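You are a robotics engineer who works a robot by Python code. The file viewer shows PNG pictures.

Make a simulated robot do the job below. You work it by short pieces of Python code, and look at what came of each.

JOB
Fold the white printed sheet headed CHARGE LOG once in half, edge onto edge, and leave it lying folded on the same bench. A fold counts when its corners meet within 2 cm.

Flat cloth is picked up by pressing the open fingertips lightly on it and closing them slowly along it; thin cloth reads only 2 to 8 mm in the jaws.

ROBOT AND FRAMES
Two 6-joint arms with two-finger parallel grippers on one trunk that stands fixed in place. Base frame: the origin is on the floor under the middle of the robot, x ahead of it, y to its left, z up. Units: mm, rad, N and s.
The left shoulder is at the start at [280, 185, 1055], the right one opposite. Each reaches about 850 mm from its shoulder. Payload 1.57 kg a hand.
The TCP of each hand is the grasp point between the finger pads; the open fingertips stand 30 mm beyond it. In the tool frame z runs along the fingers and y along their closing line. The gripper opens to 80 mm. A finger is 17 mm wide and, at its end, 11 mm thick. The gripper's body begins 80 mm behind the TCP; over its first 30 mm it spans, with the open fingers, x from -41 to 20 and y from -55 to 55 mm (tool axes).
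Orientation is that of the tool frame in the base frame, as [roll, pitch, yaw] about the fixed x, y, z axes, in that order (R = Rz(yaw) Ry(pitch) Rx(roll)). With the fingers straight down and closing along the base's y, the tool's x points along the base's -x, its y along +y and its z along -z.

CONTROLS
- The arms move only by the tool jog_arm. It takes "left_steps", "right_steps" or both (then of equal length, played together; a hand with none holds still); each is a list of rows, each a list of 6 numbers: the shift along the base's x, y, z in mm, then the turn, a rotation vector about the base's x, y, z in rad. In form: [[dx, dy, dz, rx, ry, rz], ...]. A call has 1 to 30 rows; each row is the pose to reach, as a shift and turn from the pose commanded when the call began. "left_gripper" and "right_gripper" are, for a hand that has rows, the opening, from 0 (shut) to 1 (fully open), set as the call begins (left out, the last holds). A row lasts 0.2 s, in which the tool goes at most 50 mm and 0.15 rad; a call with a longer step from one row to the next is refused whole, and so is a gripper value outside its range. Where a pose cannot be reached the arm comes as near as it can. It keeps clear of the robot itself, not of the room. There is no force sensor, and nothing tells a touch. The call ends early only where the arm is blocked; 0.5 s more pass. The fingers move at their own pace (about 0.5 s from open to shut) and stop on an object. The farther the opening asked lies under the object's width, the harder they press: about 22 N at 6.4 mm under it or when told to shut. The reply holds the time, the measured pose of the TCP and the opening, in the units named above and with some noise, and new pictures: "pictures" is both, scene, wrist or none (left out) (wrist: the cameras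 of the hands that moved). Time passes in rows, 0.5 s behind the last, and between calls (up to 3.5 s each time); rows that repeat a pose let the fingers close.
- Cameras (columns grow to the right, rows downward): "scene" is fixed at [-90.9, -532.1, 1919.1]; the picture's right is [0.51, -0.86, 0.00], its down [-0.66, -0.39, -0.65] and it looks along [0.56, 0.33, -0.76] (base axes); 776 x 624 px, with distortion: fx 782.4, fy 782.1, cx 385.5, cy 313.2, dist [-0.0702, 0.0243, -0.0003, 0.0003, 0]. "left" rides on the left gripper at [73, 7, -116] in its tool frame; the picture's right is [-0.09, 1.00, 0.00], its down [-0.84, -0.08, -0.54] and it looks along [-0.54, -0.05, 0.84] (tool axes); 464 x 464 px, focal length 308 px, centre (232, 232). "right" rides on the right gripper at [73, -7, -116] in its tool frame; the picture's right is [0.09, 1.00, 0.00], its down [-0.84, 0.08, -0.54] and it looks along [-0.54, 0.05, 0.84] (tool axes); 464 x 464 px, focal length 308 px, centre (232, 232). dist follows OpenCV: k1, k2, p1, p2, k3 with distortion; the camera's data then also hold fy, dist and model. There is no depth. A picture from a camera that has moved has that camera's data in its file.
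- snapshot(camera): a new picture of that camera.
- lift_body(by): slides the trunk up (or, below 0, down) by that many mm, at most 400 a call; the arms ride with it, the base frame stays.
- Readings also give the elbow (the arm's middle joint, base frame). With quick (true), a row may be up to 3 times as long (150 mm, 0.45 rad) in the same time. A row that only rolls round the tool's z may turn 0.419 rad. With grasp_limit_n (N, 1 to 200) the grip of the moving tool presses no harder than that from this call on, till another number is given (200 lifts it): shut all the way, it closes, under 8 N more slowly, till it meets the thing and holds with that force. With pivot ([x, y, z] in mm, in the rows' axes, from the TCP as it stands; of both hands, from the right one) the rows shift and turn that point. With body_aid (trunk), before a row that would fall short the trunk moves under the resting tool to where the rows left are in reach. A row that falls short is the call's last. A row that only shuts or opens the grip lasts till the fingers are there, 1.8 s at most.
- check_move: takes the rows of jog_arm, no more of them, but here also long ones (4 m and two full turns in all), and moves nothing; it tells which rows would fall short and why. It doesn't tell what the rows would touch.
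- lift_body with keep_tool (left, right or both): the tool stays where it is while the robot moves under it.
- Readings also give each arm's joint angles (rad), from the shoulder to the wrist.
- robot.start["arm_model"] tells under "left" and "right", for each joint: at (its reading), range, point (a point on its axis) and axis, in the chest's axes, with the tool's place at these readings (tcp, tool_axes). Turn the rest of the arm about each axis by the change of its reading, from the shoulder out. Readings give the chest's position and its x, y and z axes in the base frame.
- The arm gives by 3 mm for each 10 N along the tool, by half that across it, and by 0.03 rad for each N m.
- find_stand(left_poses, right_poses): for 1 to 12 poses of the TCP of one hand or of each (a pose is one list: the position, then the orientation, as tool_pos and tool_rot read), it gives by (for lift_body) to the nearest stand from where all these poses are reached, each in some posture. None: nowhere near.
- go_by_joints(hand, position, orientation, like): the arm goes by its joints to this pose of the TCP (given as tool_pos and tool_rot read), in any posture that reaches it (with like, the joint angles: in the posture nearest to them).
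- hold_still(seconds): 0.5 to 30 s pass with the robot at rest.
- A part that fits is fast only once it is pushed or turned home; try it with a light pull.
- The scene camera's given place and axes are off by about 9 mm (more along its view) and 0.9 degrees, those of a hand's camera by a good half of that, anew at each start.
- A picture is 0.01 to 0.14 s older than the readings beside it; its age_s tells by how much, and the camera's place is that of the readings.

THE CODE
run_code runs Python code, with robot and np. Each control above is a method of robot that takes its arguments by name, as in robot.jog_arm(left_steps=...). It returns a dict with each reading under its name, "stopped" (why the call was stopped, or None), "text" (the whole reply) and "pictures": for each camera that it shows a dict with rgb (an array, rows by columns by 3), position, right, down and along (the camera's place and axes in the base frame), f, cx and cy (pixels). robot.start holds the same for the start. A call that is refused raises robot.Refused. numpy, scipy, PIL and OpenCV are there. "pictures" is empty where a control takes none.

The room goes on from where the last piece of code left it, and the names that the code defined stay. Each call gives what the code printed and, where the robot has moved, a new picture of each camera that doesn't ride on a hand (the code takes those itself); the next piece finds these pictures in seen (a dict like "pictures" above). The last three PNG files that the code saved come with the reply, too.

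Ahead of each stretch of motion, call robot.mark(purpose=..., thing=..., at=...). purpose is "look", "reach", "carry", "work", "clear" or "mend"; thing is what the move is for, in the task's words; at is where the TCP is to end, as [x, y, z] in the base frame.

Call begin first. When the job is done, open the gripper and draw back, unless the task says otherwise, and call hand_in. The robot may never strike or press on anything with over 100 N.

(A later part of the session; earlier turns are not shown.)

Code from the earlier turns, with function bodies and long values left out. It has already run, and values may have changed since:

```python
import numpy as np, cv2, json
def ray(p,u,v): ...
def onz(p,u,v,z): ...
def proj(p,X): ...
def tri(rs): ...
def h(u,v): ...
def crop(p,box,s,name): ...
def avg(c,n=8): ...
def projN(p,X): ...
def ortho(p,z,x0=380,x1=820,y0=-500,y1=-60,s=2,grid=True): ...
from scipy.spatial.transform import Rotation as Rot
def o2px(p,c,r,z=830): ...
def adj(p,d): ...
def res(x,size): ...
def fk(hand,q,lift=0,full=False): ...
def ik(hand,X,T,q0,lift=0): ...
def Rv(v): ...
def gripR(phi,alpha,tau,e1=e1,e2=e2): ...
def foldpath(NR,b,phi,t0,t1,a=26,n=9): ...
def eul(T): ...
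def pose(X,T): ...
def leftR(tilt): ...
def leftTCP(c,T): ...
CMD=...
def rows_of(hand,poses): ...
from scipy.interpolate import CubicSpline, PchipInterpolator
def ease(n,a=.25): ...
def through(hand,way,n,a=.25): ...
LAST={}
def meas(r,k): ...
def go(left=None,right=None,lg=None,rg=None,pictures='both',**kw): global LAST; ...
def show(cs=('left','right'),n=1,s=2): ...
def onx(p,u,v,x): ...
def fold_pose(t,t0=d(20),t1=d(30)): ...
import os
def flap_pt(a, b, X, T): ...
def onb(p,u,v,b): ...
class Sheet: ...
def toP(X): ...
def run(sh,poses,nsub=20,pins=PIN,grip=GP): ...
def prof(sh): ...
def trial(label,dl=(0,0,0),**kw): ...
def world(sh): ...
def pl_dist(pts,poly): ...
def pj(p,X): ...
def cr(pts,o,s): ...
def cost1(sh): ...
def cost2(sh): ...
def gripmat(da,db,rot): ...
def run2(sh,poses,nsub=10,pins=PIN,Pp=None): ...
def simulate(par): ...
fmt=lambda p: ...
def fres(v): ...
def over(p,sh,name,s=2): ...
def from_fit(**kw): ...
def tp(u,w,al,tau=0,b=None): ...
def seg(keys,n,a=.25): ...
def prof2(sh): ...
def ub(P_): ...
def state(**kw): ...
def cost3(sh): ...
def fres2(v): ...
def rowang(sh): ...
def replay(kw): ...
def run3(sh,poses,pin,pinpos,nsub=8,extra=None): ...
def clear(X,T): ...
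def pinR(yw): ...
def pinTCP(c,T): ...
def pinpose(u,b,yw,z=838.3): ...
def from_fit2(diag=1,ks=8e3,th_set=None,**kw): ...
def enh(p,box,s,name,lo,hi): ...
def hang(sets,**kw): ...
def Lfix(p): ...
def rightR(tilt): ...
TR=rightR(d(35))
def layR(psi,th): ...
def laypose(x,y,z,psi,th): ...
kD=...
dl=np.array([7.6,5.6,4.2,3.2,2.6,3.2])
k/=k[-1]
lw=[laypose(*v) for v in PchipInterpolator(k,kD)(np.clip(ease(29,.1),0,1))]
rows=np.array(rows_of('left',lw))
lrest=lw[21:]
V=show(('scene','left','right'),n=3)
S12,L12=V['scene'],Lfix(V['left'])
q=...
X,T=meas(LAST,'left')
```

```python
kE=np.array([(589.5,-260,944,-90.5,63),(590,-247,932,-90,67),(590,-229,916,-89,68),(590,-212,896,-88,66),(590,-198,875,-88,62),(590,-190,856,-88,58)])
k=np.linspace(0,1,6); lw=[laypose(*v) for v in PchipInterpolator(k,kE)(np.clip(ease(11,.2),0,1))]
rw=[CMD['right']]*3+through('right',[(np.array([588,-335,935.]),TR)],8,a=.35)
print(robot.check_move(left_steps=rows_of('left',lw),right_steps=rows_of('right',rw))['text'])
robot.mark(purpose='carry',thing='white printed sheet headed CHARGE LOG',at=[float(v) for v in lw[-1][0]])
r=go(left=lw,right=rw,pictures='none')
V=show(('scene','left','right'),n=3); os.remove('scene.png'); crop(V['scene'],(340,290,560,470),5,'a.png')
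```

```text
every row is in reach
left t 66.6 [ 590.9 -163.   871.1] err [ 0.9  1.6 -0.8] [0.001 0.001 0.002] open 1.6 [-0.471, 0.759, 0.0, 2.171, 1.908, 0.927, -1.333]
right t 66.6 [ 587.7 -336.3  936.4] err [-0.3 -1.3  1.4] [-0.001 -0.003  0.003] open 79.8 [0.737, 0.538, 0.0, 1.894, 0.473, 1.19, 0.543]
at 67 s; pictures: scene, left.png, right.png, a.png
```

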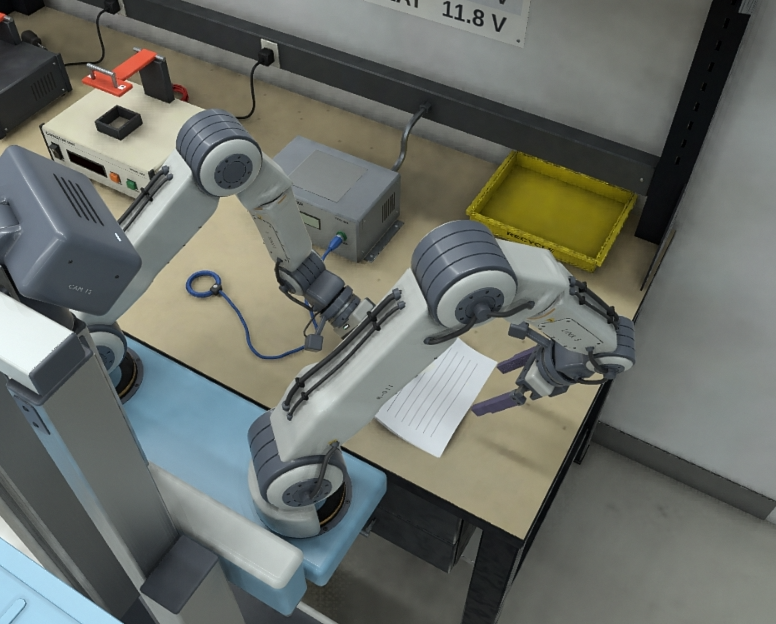

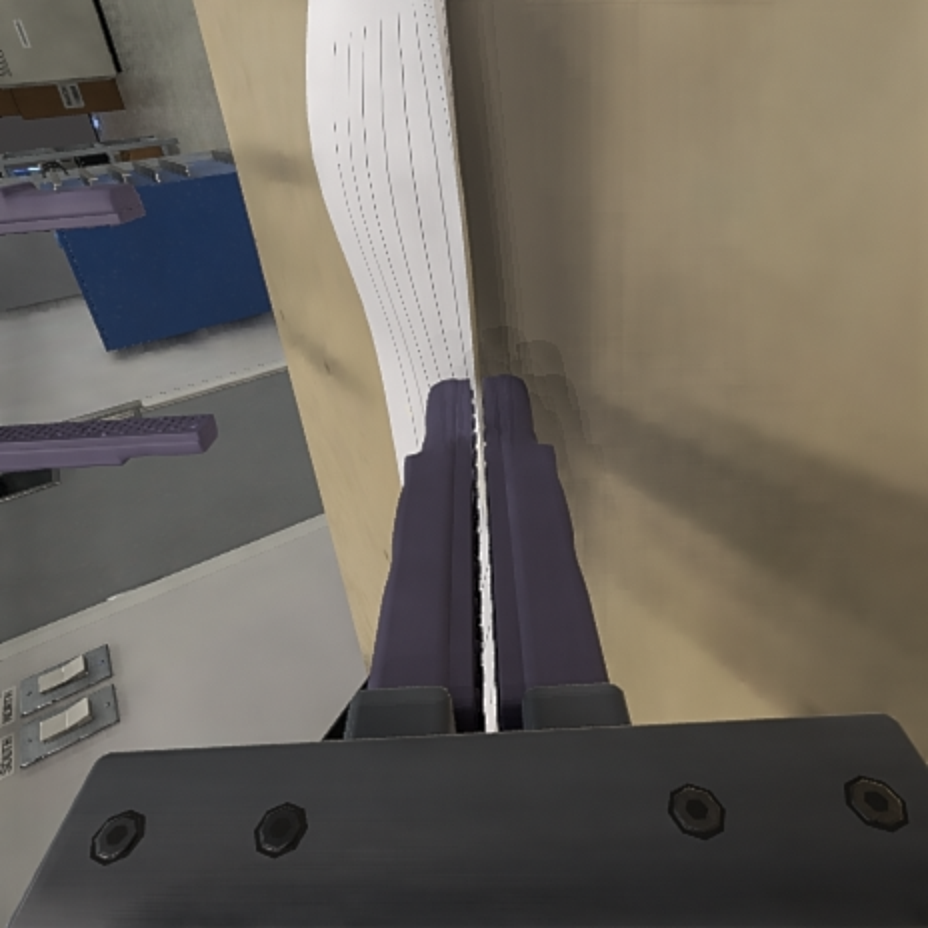

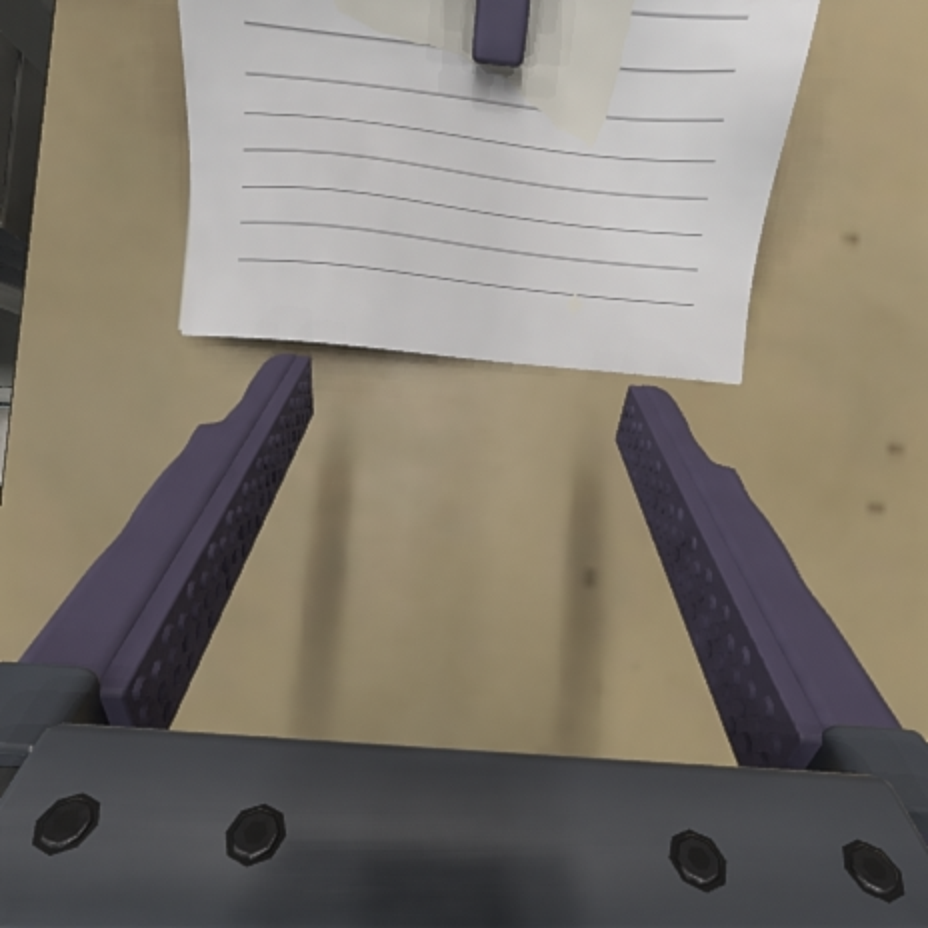

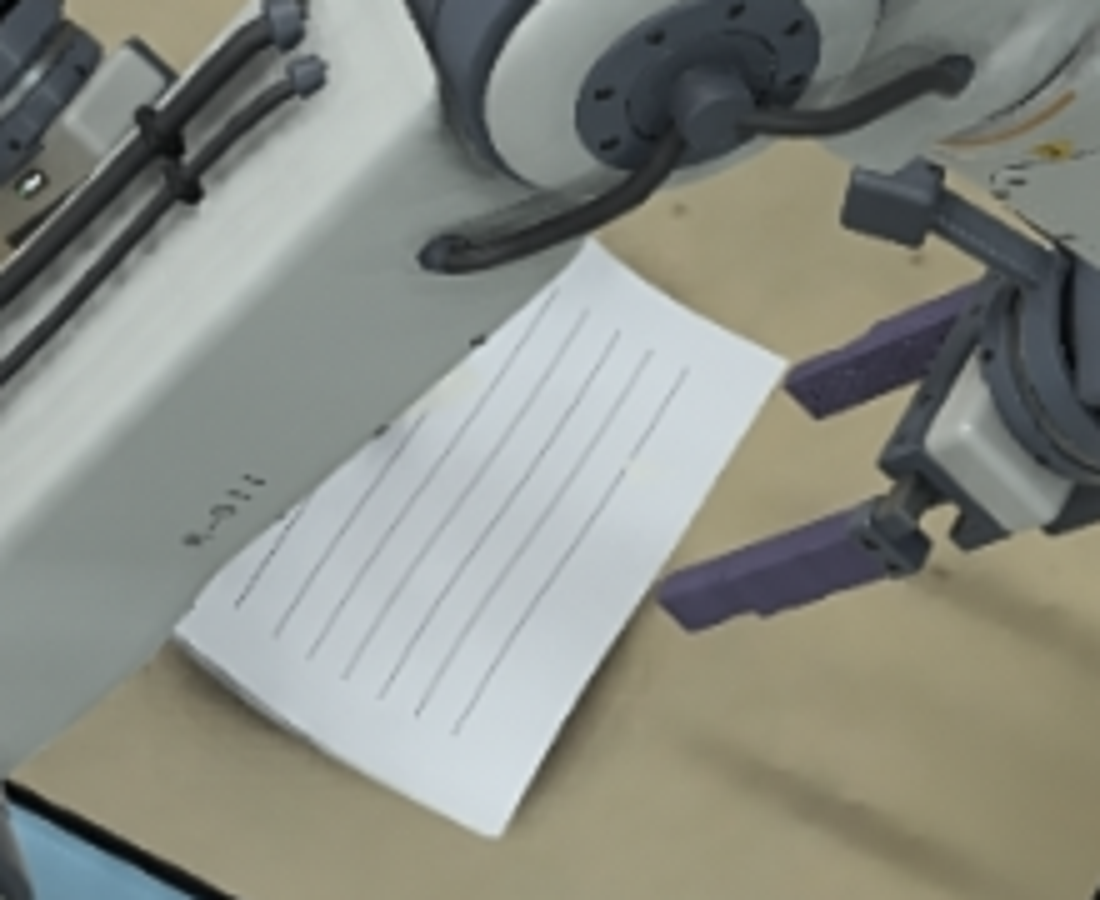

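```python
def rTCP(c,T=TR): return np.array(c,float)+8.5*T[:,0]-30*T[:,2]
XR=rTCP([590,-243,839.6])
rw=through('right',[(XR+[0,-12,24],TR),(XR+[0,0,6],TR)],7,a=.35)+[(XR+[0,0,2],TR),(XR,TR)]
print(robot.check_move(right_steps=rows_of('right',rw))['text'])
robot.mark(purpose='reach',thing='white printed sheet headed CHARGE LOG',at=[float(v) for v in XR])
r=go(right=rw,pictures='none')
V=show(('left','right'),n=2)
```

```text
every row is in reach
left t 69.0 [ 590.8 -163.3  871.1] err [ 0.8  1.3 -0.8] [0.004 0.002 0.001] open 1.6 [-0.473, 0.759, 0.0, 2.171, 1.909, 0.925, -1.332]
right t 69.0 [ 589.5 -253.3  870.2] err [-0.5 -0.1  1.2] [ 0.    -0.001  0.003] open 79.8 [0.569, 0.6, 0.0, 2.117, 0.663, 0.904, 0.454]
at 69 s; pictures: scene, left.png, right.png
```

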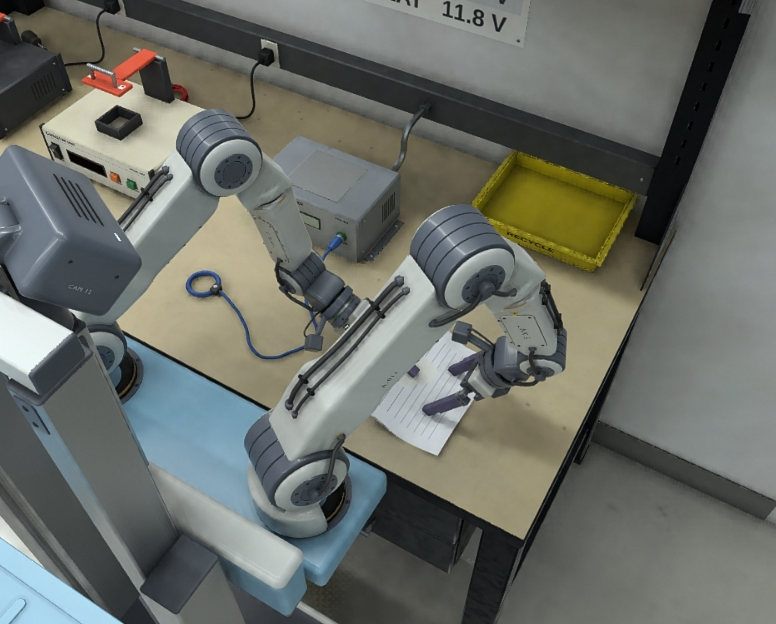

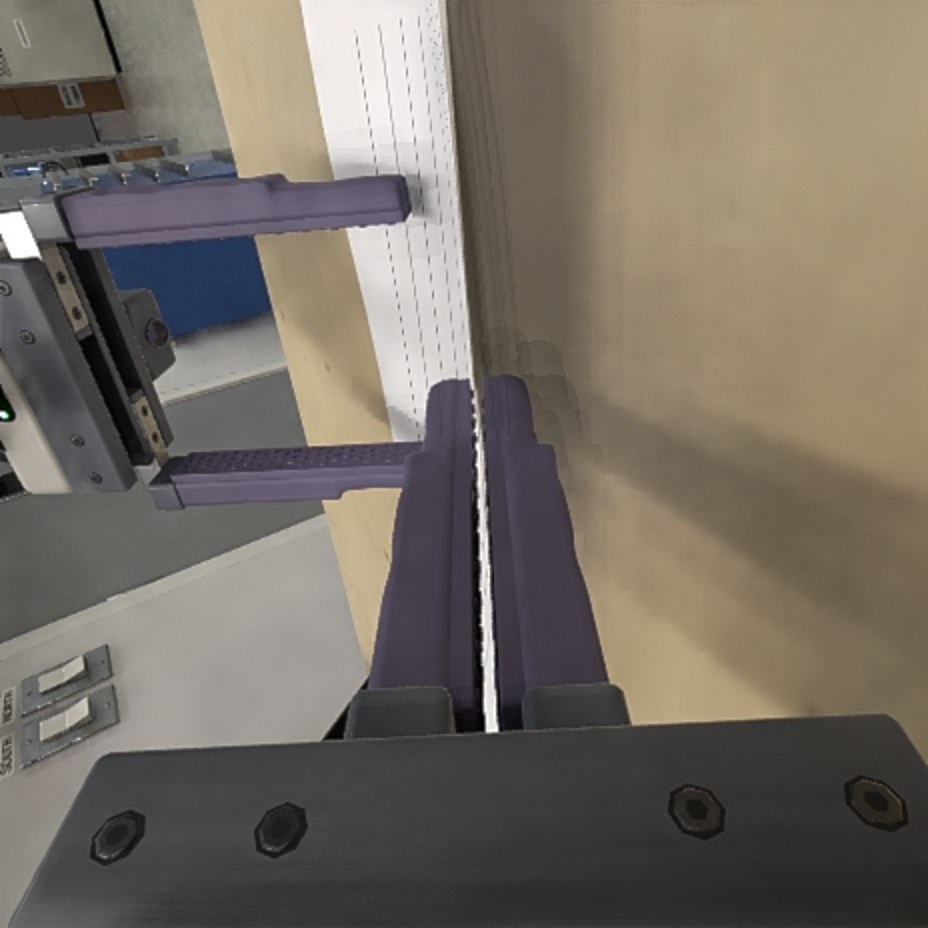

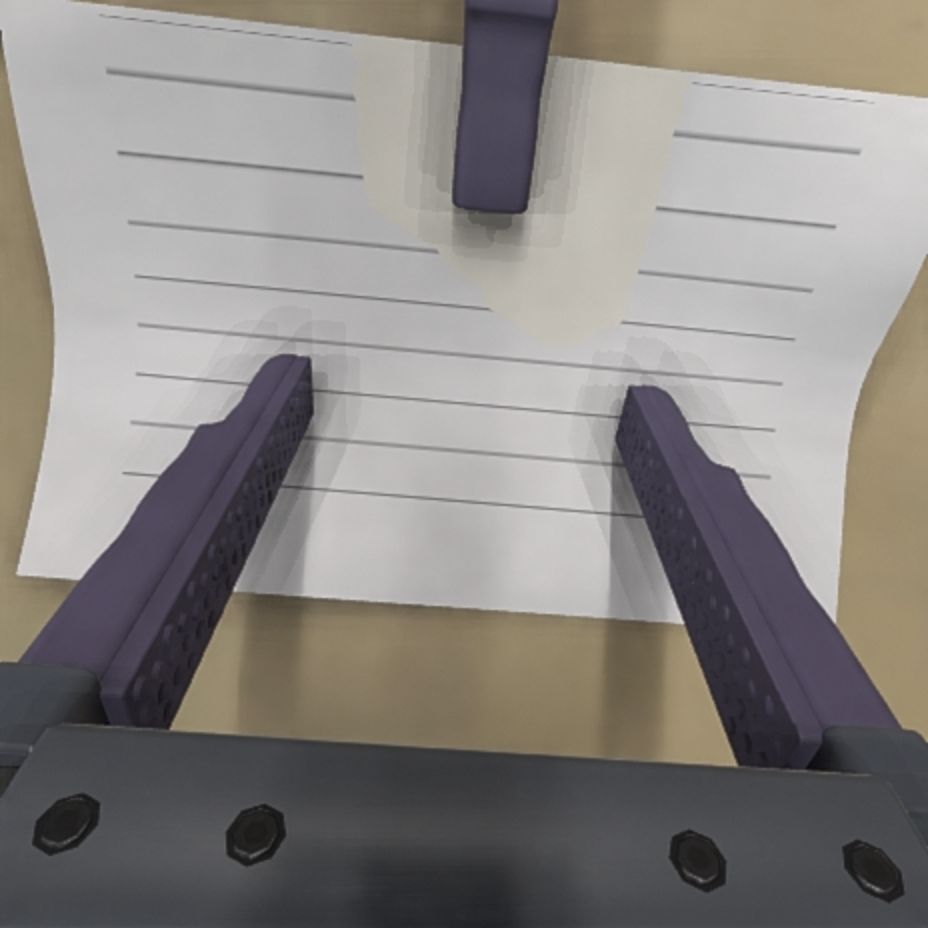

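```python
XL,TLc=CMD['left']; ax=TLc[:,2]
lw=[(XL+[0,0,1],TLc),(XL+[0,0,2],TLc)]+[(XL-ax*s+[0,0,2-s*.12],TLc) for s in(4,12,22,33,43,50,53)]
rw=[(XR+[0,0,-1.2],TR)]*len(lw)
robot.mark(purpose='clear',thing='white printed sheet headed CHARGE LOG',at=[float(v) for v in lw[-1][0]])
r=go(left=lw,right=rw,lg=11/80,pictures='none')
V=show(('scene','left','right'),n=3); os.remove('scene.png'); crop(V['scene'],(340,290,560,470),5,'a.png')
```

```text
left t 71.3 [ 588.9 -118.5  895.6] err [-1.   1.1 -0. ] [0.004 0.001 0.001] open 10.7 [-0.349, 0.663, 0.0, 2.257, 1.777, 0.949, -1.314]
right t 71.3 [ 589.5 -253.4  870.1] err [-0.5 -0.2  2.3] [0.002 0.    0.003] open 79.5 [0.569, 0.602, 0.0, 2.115, 0.663, 0.906, 0.456]
at 71 s; pictures: scene, left.png, right.png, a.png
```

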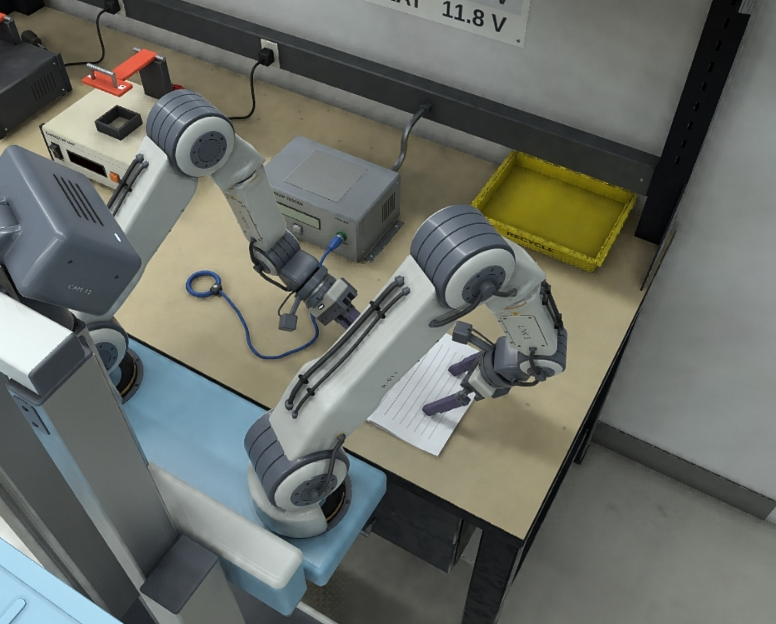

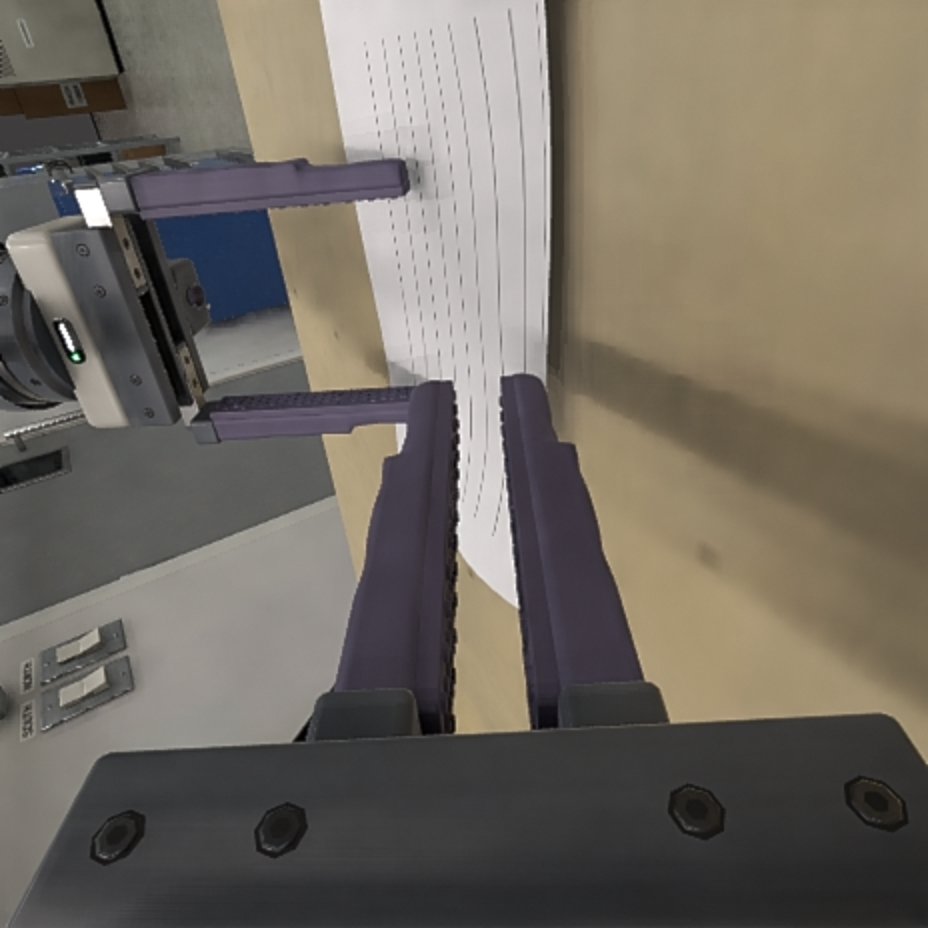

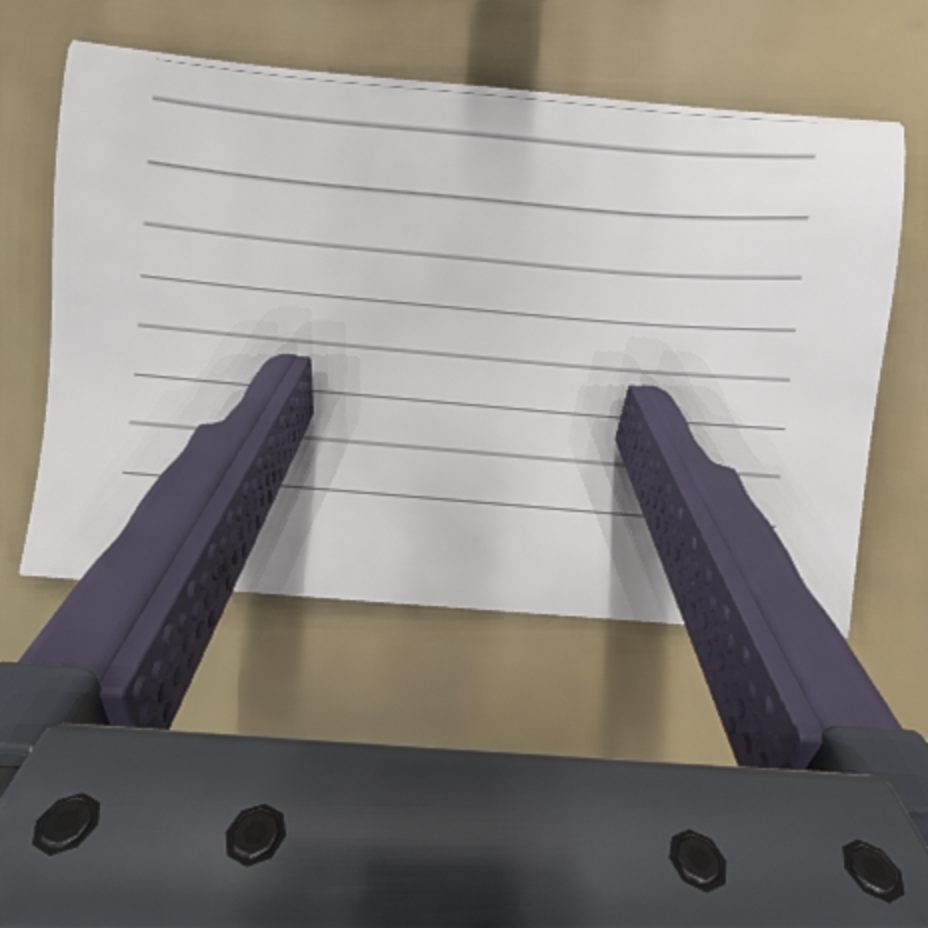

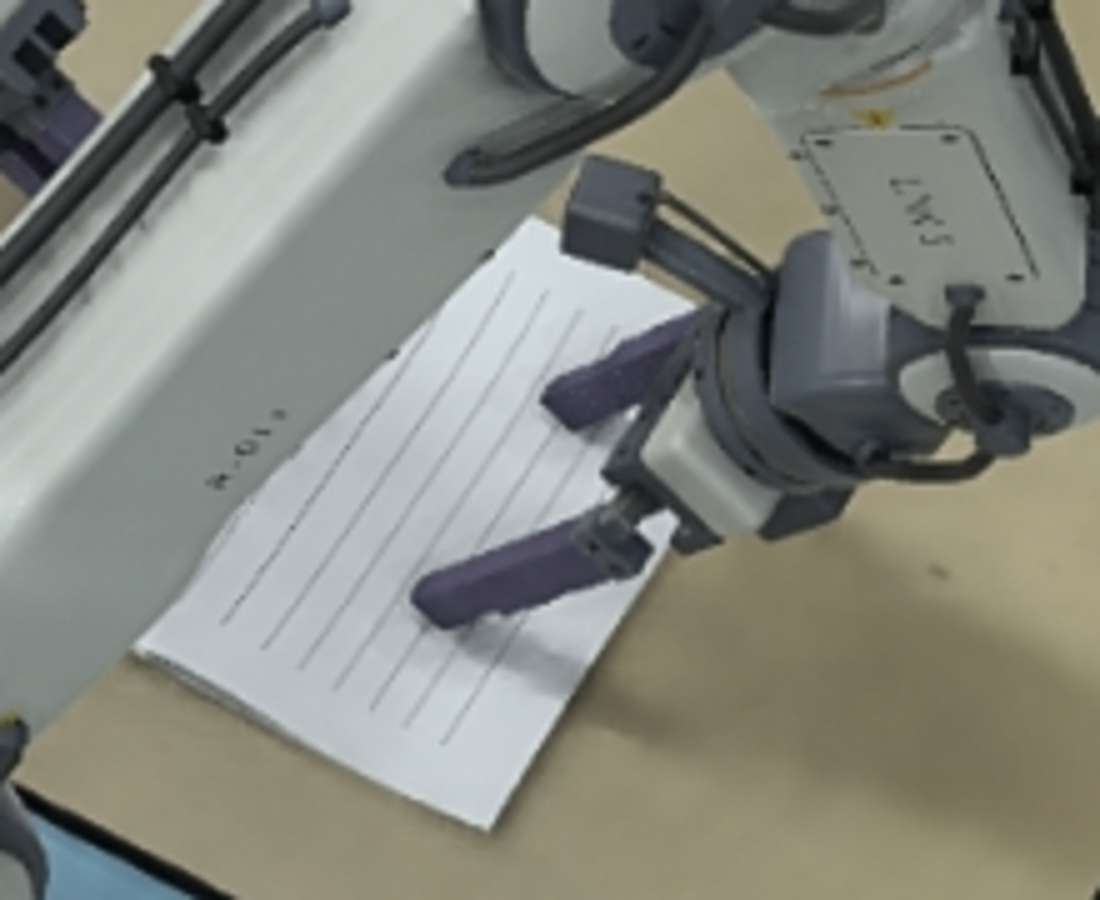

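```python
R13=V['right']
fp=[onz(R13,*h(*q),z) for q,z in(((72,40),850),((480,85),844),((902,123),850))]; print(np.round(fp,1))
print('free corners',onz(R13,*h(20,575),843).round(1),onz(R13,*h(849,635),843).round(1))
TC=layR(-88,42)
def cTCP(c,T=TC):
    dn=T[:,1]*(-np.sign(T[2,1])); return np.array(c,float)-9.5*dn-28.6*T[:,2]
def yfold(x): return np.interp(x,[fp[0][0],fp[2][0]],[fp[0][1],fp[2][1]])
c1=np.array([676,yfold(676)-15,841.])
X1=cTCP(c1); print(c1,X1,clear(X1,TC))
lw=through('left',[(X1+[-12,8,26],TC),(X1+[0,0,8],TC)],8,a=.35)+[(X1+[0,0,3],TC),(X1,TC)]
print(robot.check_move(left_steps=rows_of('left',lw))['text'])
robot.mark(purpose='work',thing='white printed sheet headed CHARGE LOG',at=[float(v) for v in X1])
r=go(left=lw,lg=0,pictures='none')
V=show(('left','right'),n=2)
```

```text
[[ 479.5 -155.6  850. ]
 [ 584.4 -151.4  844. ]
 [ 699.3 -152.8  850. ]]
free corners [ 477.1 -293.   843. ] [ 697.3 -292.6  843. ]
[ 676.         -168.14264722  841.        ] [ 675.9894606  -156.06539232  868.61068277] (np.float64(51.26008545751688), np.float64(-1.713229271565524))
every row is in reach
left t 73.5 [ 675.7 -155.3  869.7] err [-0.3  0.8  1.1] [-0.003  0.001  0.003] open 0.0 [-0.449, 0.771, 0.0, 1.815, 1.339, 0.668, -0.698]
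right t 73.5 [ 589.5 -253.4  870.1] err [-0.5 -0.2  2.3] [0.002 0.    0.003] open 79.5 [0.569, 0.602, 0.0, 2.115, 0.663, 0.904, 0.456]
at 74 s; pictures: scene, left.png, right.png
```

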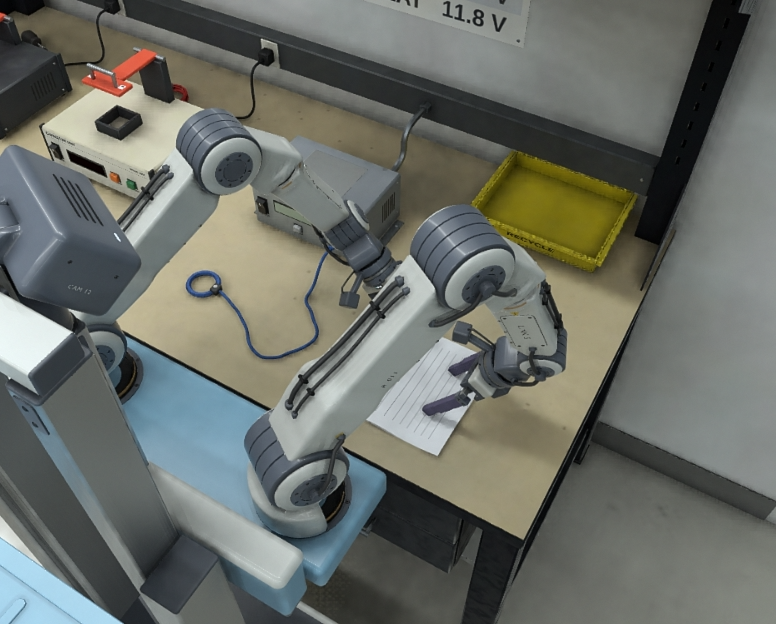

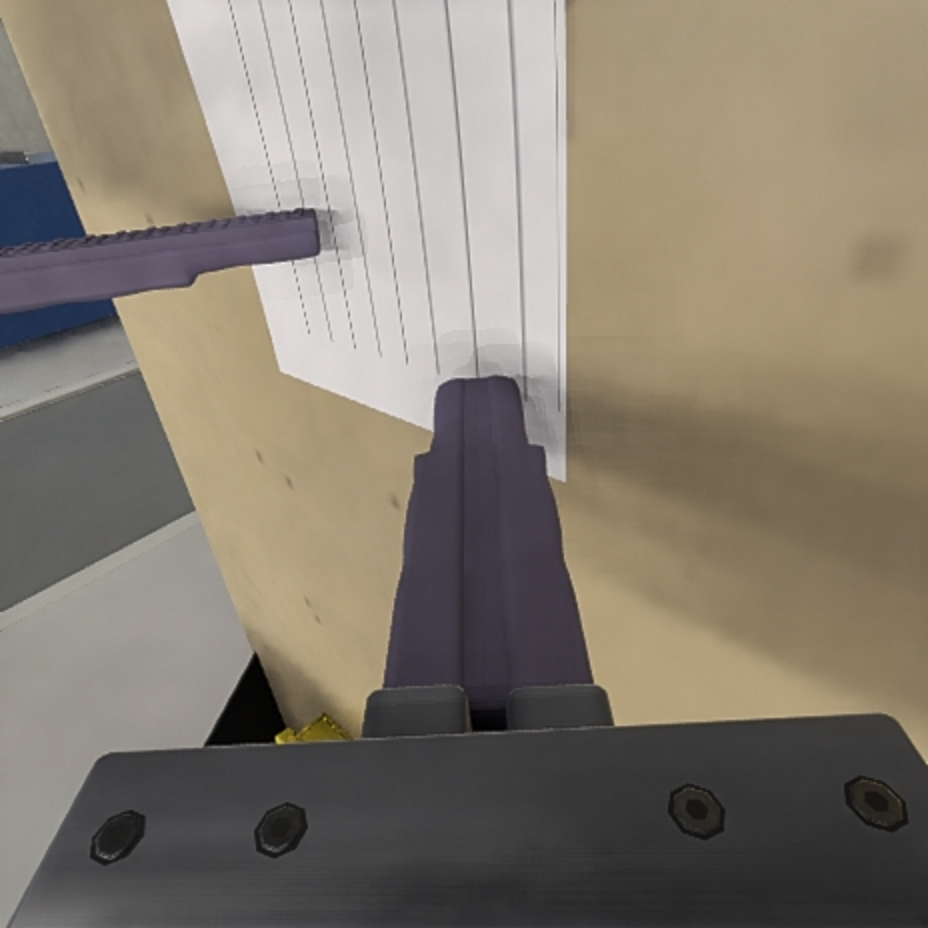

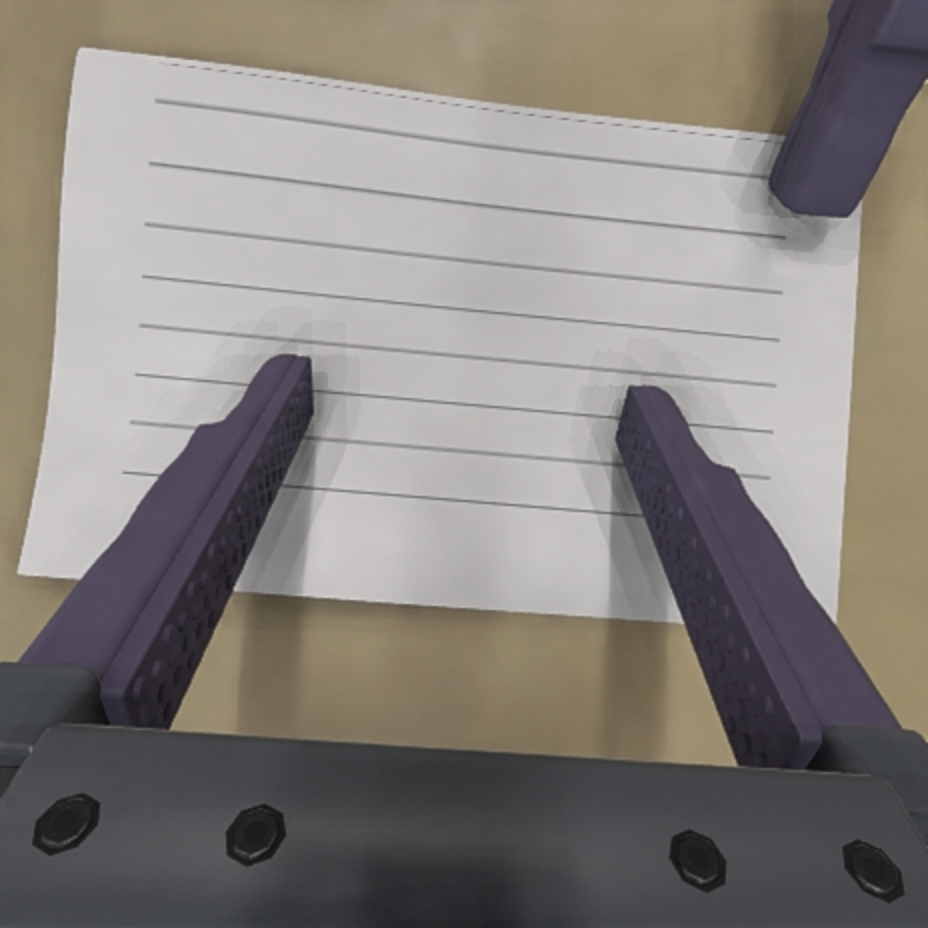

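```python
def cp(x,dz): return (cTCP([x,yfold(x)-14,841.])+[0,0,dz],TC)
xs=[676,619,561,502]; lw=[(X1+[0,0,-1.5],TC)]*2
for a,b in zip(xs,xs[1:]):
    lw+=[cp(a,8),cp((a+b)/2+6,17),cp(b+3,13),cp(b,3),cp(b,-1.5),cp(b,-1.5)]
Xe=cp(502,0)[0]
lw+=[(Xe+np.array(v),TC) for v in((0,1,9),(6,10,28),(18,28,52),(30,45,72),(36,53,80))]
print(len(lw),robot.check_move(left_steps=rows_of('left',lw))['text'])
robot.mark(purpose='work',thing='white printed sheet headed CHARGE LOG',at=[float(v) for v in Xe])
r=go(left=lw[:20],pictures='none')
robot.mark(purpose='clear',thing='white printed sheet headed CHARGE LOG',at=[float(v) for v in lw[-1][0]])
r=go(left=lw[20:],lg=1.0,pictures='none') if False else go(left=lw[20:],pictures='none')
V=show(('left','right'),n=3)
```

```text
25 every row is in reach
left t 77.7 [ 501.1 -156.4  871.2] err [-0.9  0.9  4.1] [-0.004 -0.003  0.004] open 0.0 [-0.71, 0.552, 0.0, 2.405, 2.105, 0.628, -1.337]
right t 77.7 [ 589.5 -253.6  870.1] err [-0.5 -0.4  2.3] [ 0.002 -0.     0.002] open 79.5 [0.571, 0.606, 0.0, 2.114, 0.663, 0.908, 0.454]
left t 79.3 [ 539.2 -102.9  948.7] err [1.2 1.4 0.1] [0.001 0.002 0.003] open 0.0 [-0.49, 0.293, 0.0, 2.377, 1.477, 0.634, -0.827]
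right t 79.3 [ 589.6 -253.6  870.1] err [-0.4 -0.4  2.3] [ 0.004 -0.     0.002] open 79.5 [0.571, 0.604, 0.0, 2.114, 0.663, 0.908, 0.454]
at 79 s; pictures: scene, left.png, right.png
```

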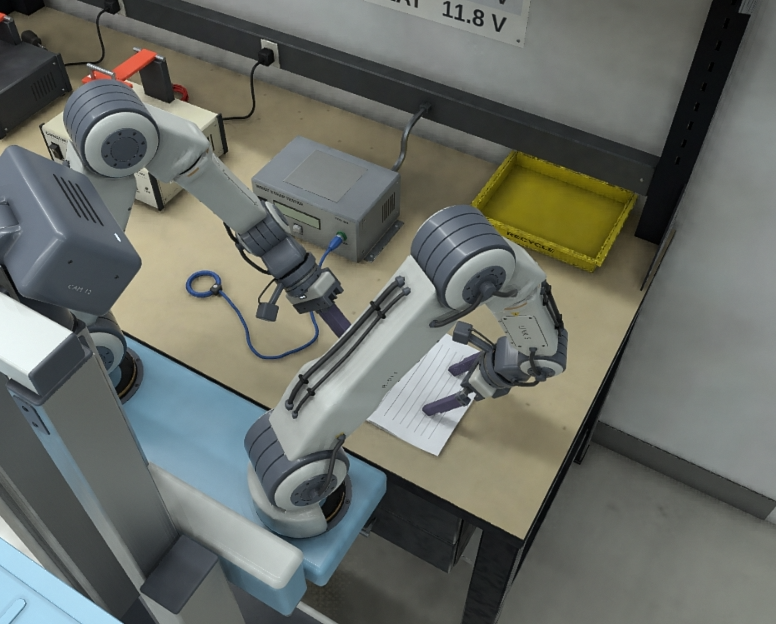

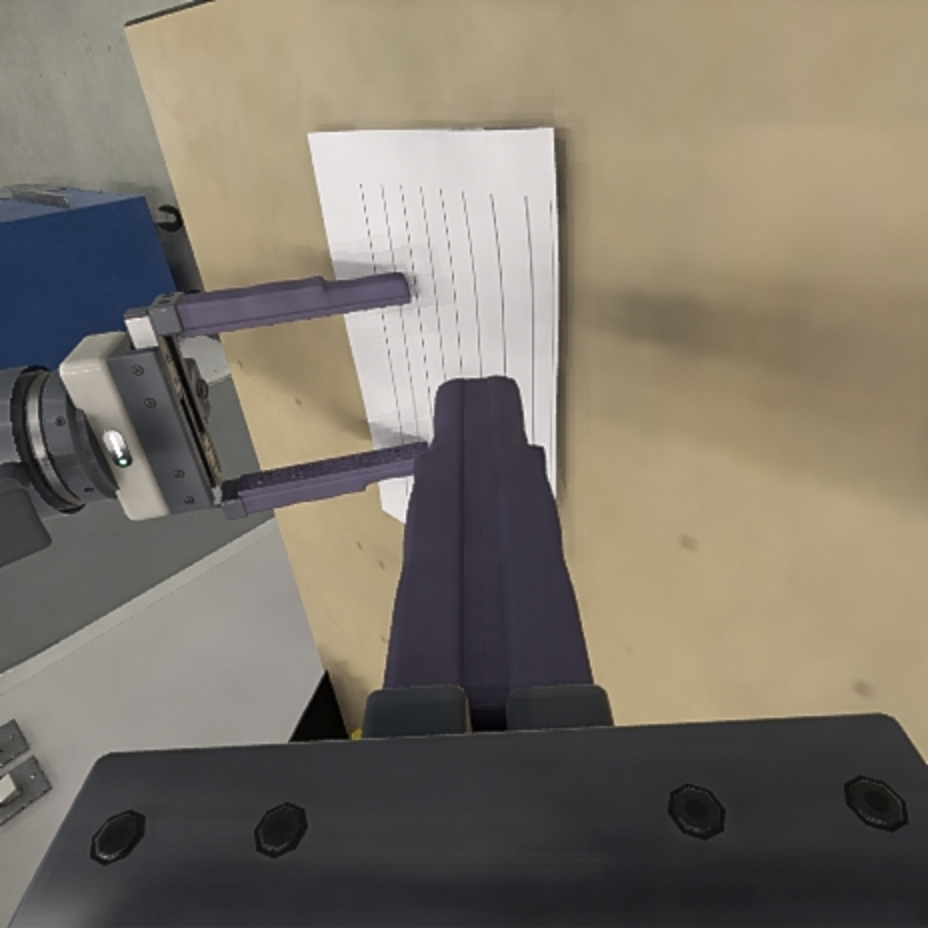

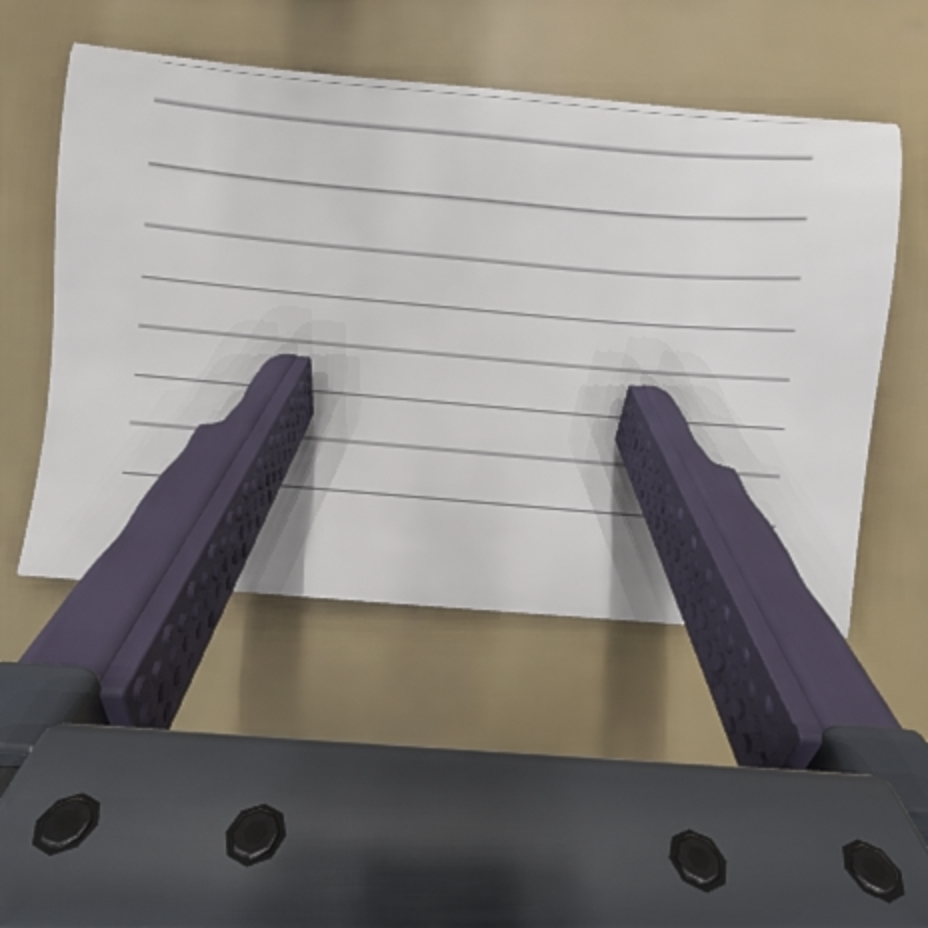

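```python
X0,_=CMD['right']
rw=[(X0+np.array(v),TR) for v in((0,0,2),(0,0,5),(0,-1,11),(0,-4,21),(0,-10,34),(0,-17,46),(0,-21,52))]
robot.mark(purpose='clear',thing='white printed sheet headed CHARGE LOG',at=[float(v) for v in rw[-1][0]])
r=go(right=rw,pictures='none')
V=show(('scene','left','right'),n=4); os.remove('scene.png'); crop(V['scene'],(350,320,520,470),7,'a.png')
```

```text
left t 81.2 [ 539.4 -103.2  948.7] err [1.4 1.1 0.1] [0.001 0.002 0.003] open 0.0 [-0.49, 0.293, 0.0, 2.377, 1.477, 0.632, -0.827]
right t 81.2 [ 588.8 -275.   920.1] err [-1.2 -0.8  0.3] [ 0.001 -0.    -0.   ] open 79.8 [0.616, 0.496, 0.0, 2.058, 0.571, 1.051, 0.548]
at 81 s; pictures: scene, left.png, right.png, a.png
```

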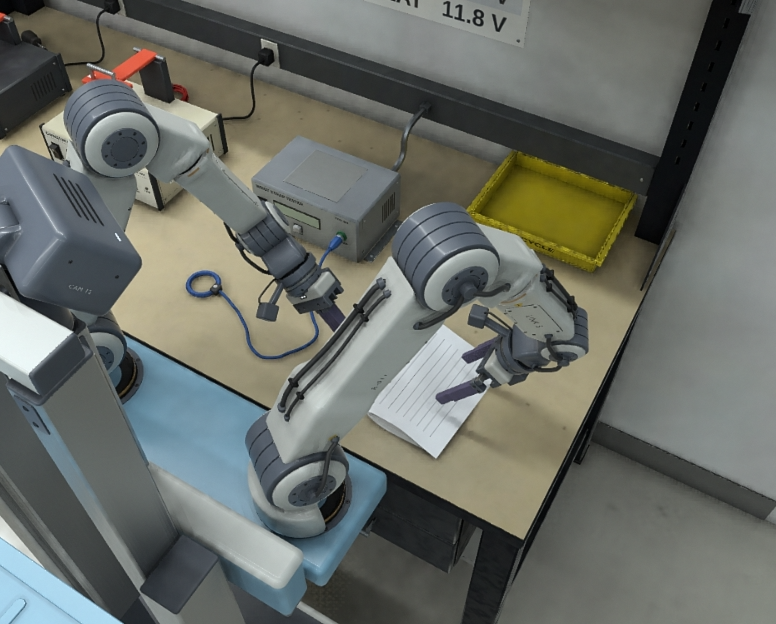

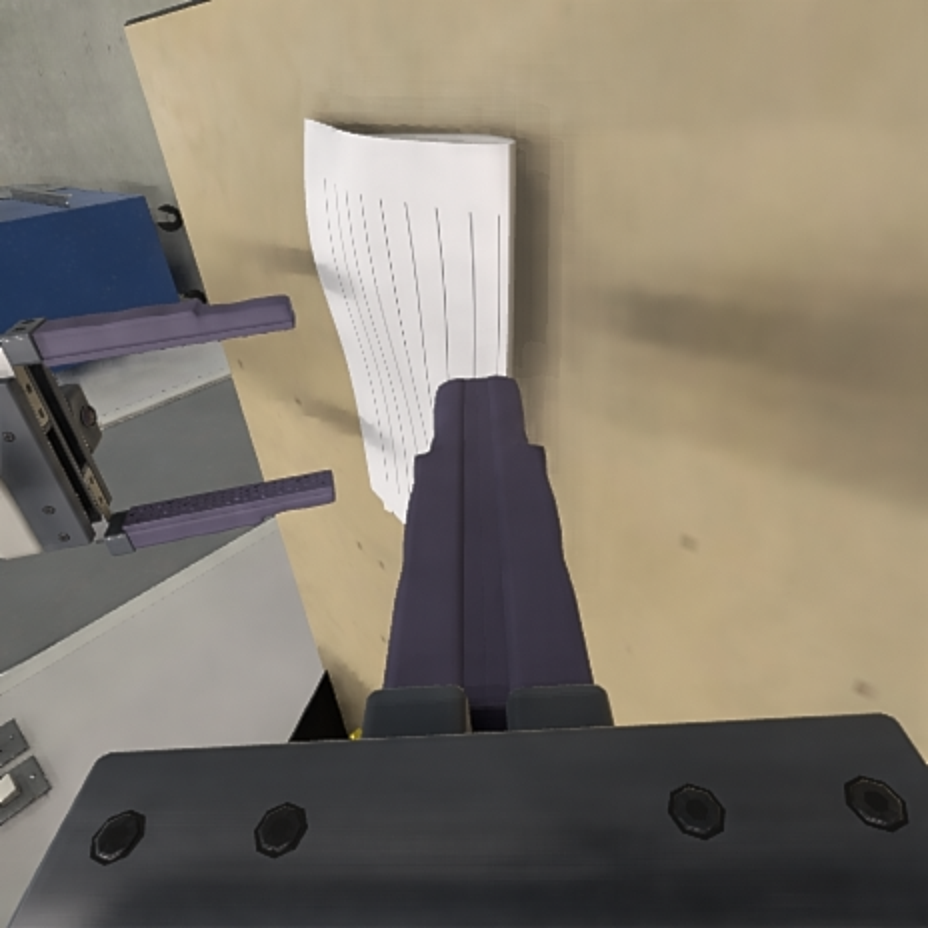

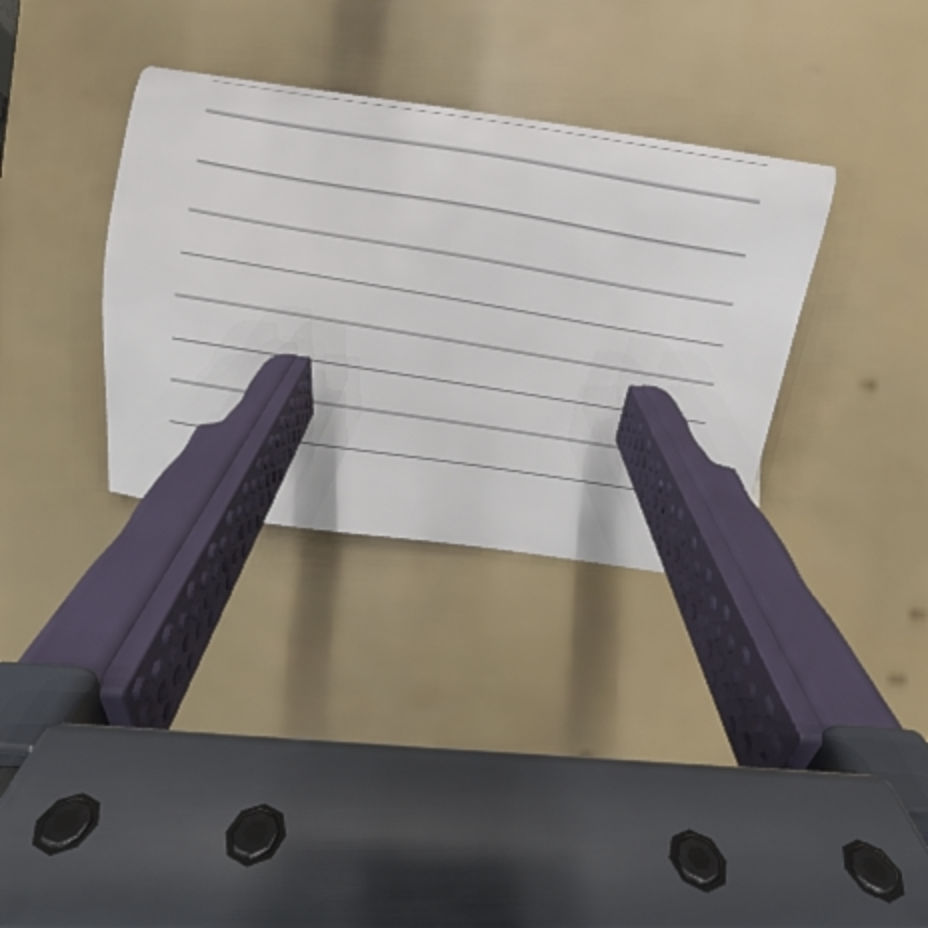

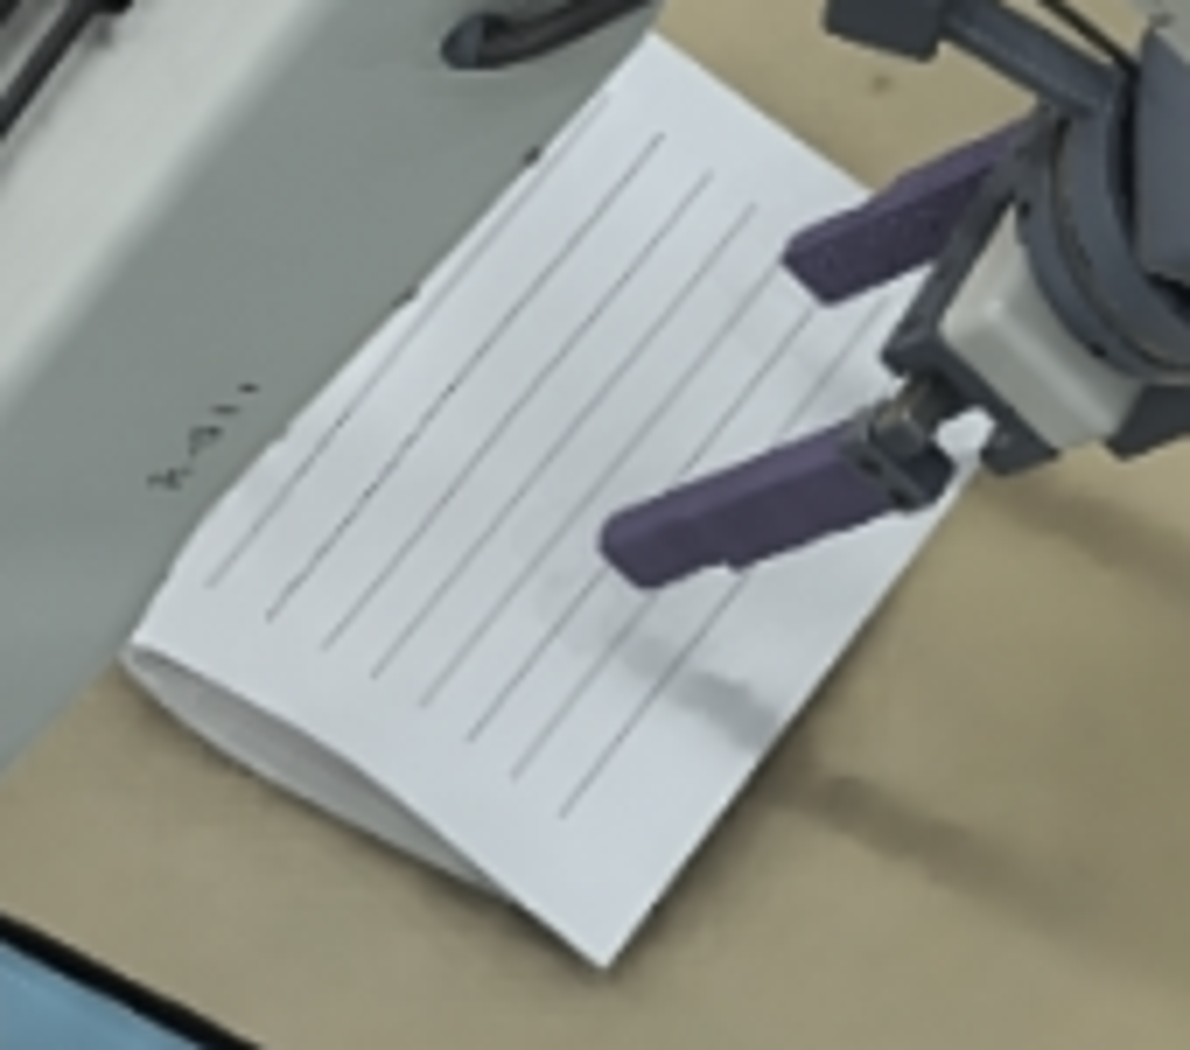

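```python
V=show(('scene','left','right'),n=10)
for f in('scene','right','left'): os.remove(f+'.png')
S14,L14,R14=V['scene'],Lfix(V['left']),V['right']
sc=lambda *q: cr([q],(350,320),7)[0]
print('near top corner',tri([ray(S14,*sc(605,968)),ray(L14,*h(305,119)),ray(R14,*h(110,490))]))
print('near fold end',tri([ray(S14,*sc(125,648)),ray(L14,*h(514,141)),ray(R14,*h(147,67))]))
print('far fold end',tri([ray(S14,*sc(652,32)),ray(R14,*h(835,171))]))
Ls=[(499,215),(471,212),(437,208),(405,203),(381,199),(361,194),(346,189),(335,184),(325,179)]
Rs=[(214,80),(206,110),(197,160),(188,209),(181,252),(175,294),(173,338),(171,380),(170,421)]
for a,b in zip(Ls,Rs): print(tri([ray(L14,*h(*a)),ray(R14,*h(*b))])[0].round(0),end=' ')
print('\nbottom near edge',[onz(S14,*sc(*q),842).round(0) for q in((250,772),(380,840),(505,900))])
print('far bottom corner',onz(L14,*h(388,512),842).round(0),'far top',[onz(L14,*h(371,488),z).round(0) for z in(844,850,856)])
crop(V['left'],(140,45,280,100),9,'a.png'); crop(V['left'],(170,220,220,275),14,'b.png'); crop(V['right'],(350,200,410,290),10,'c.png')
```

```text
near top corner (array([ 475.27945081, -290.61659586,  848.84610166]), [np.float64(0.9907783897605087), np.float64(0.8554694303607787), np.float64(1.1756292956570125)])
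near fold end (array([ 483.0525884 , -159.28535617,  866.14182503]), [np.float64(1.6506320288727914), np.float64(1.3044922507483112), np.float64(1.5478547090606725)])
far fold end (array([ 680.38395275, -190.10718629,  900.82166485]), [np.float64(2.133824880899739), np.float64(2.133824880899844)])
[ 504. -162.  870.] [ 504. -173.  872.] [ 503. -189.  872.] [ 502. -205.  873.] [ 501. -218.  873.] [ 500. -230.  872.] [ 500. -243.  869.] [ 499. -255.  865.] [ 498. -268.  861.] 
bottom near edge [array([ 482., -194.,  842.]), array([ 482., -229.,  842.]), array([ 482., -261.,  842.])]
far bottom corner [ 705. -296.  842.] far top [array([ 689., -307.,  844.]), array([ 682., -298.,  850.]), array([ 675., -289.,  856.])]
at 81 s; pictures: a.png, b.png, c.png
```

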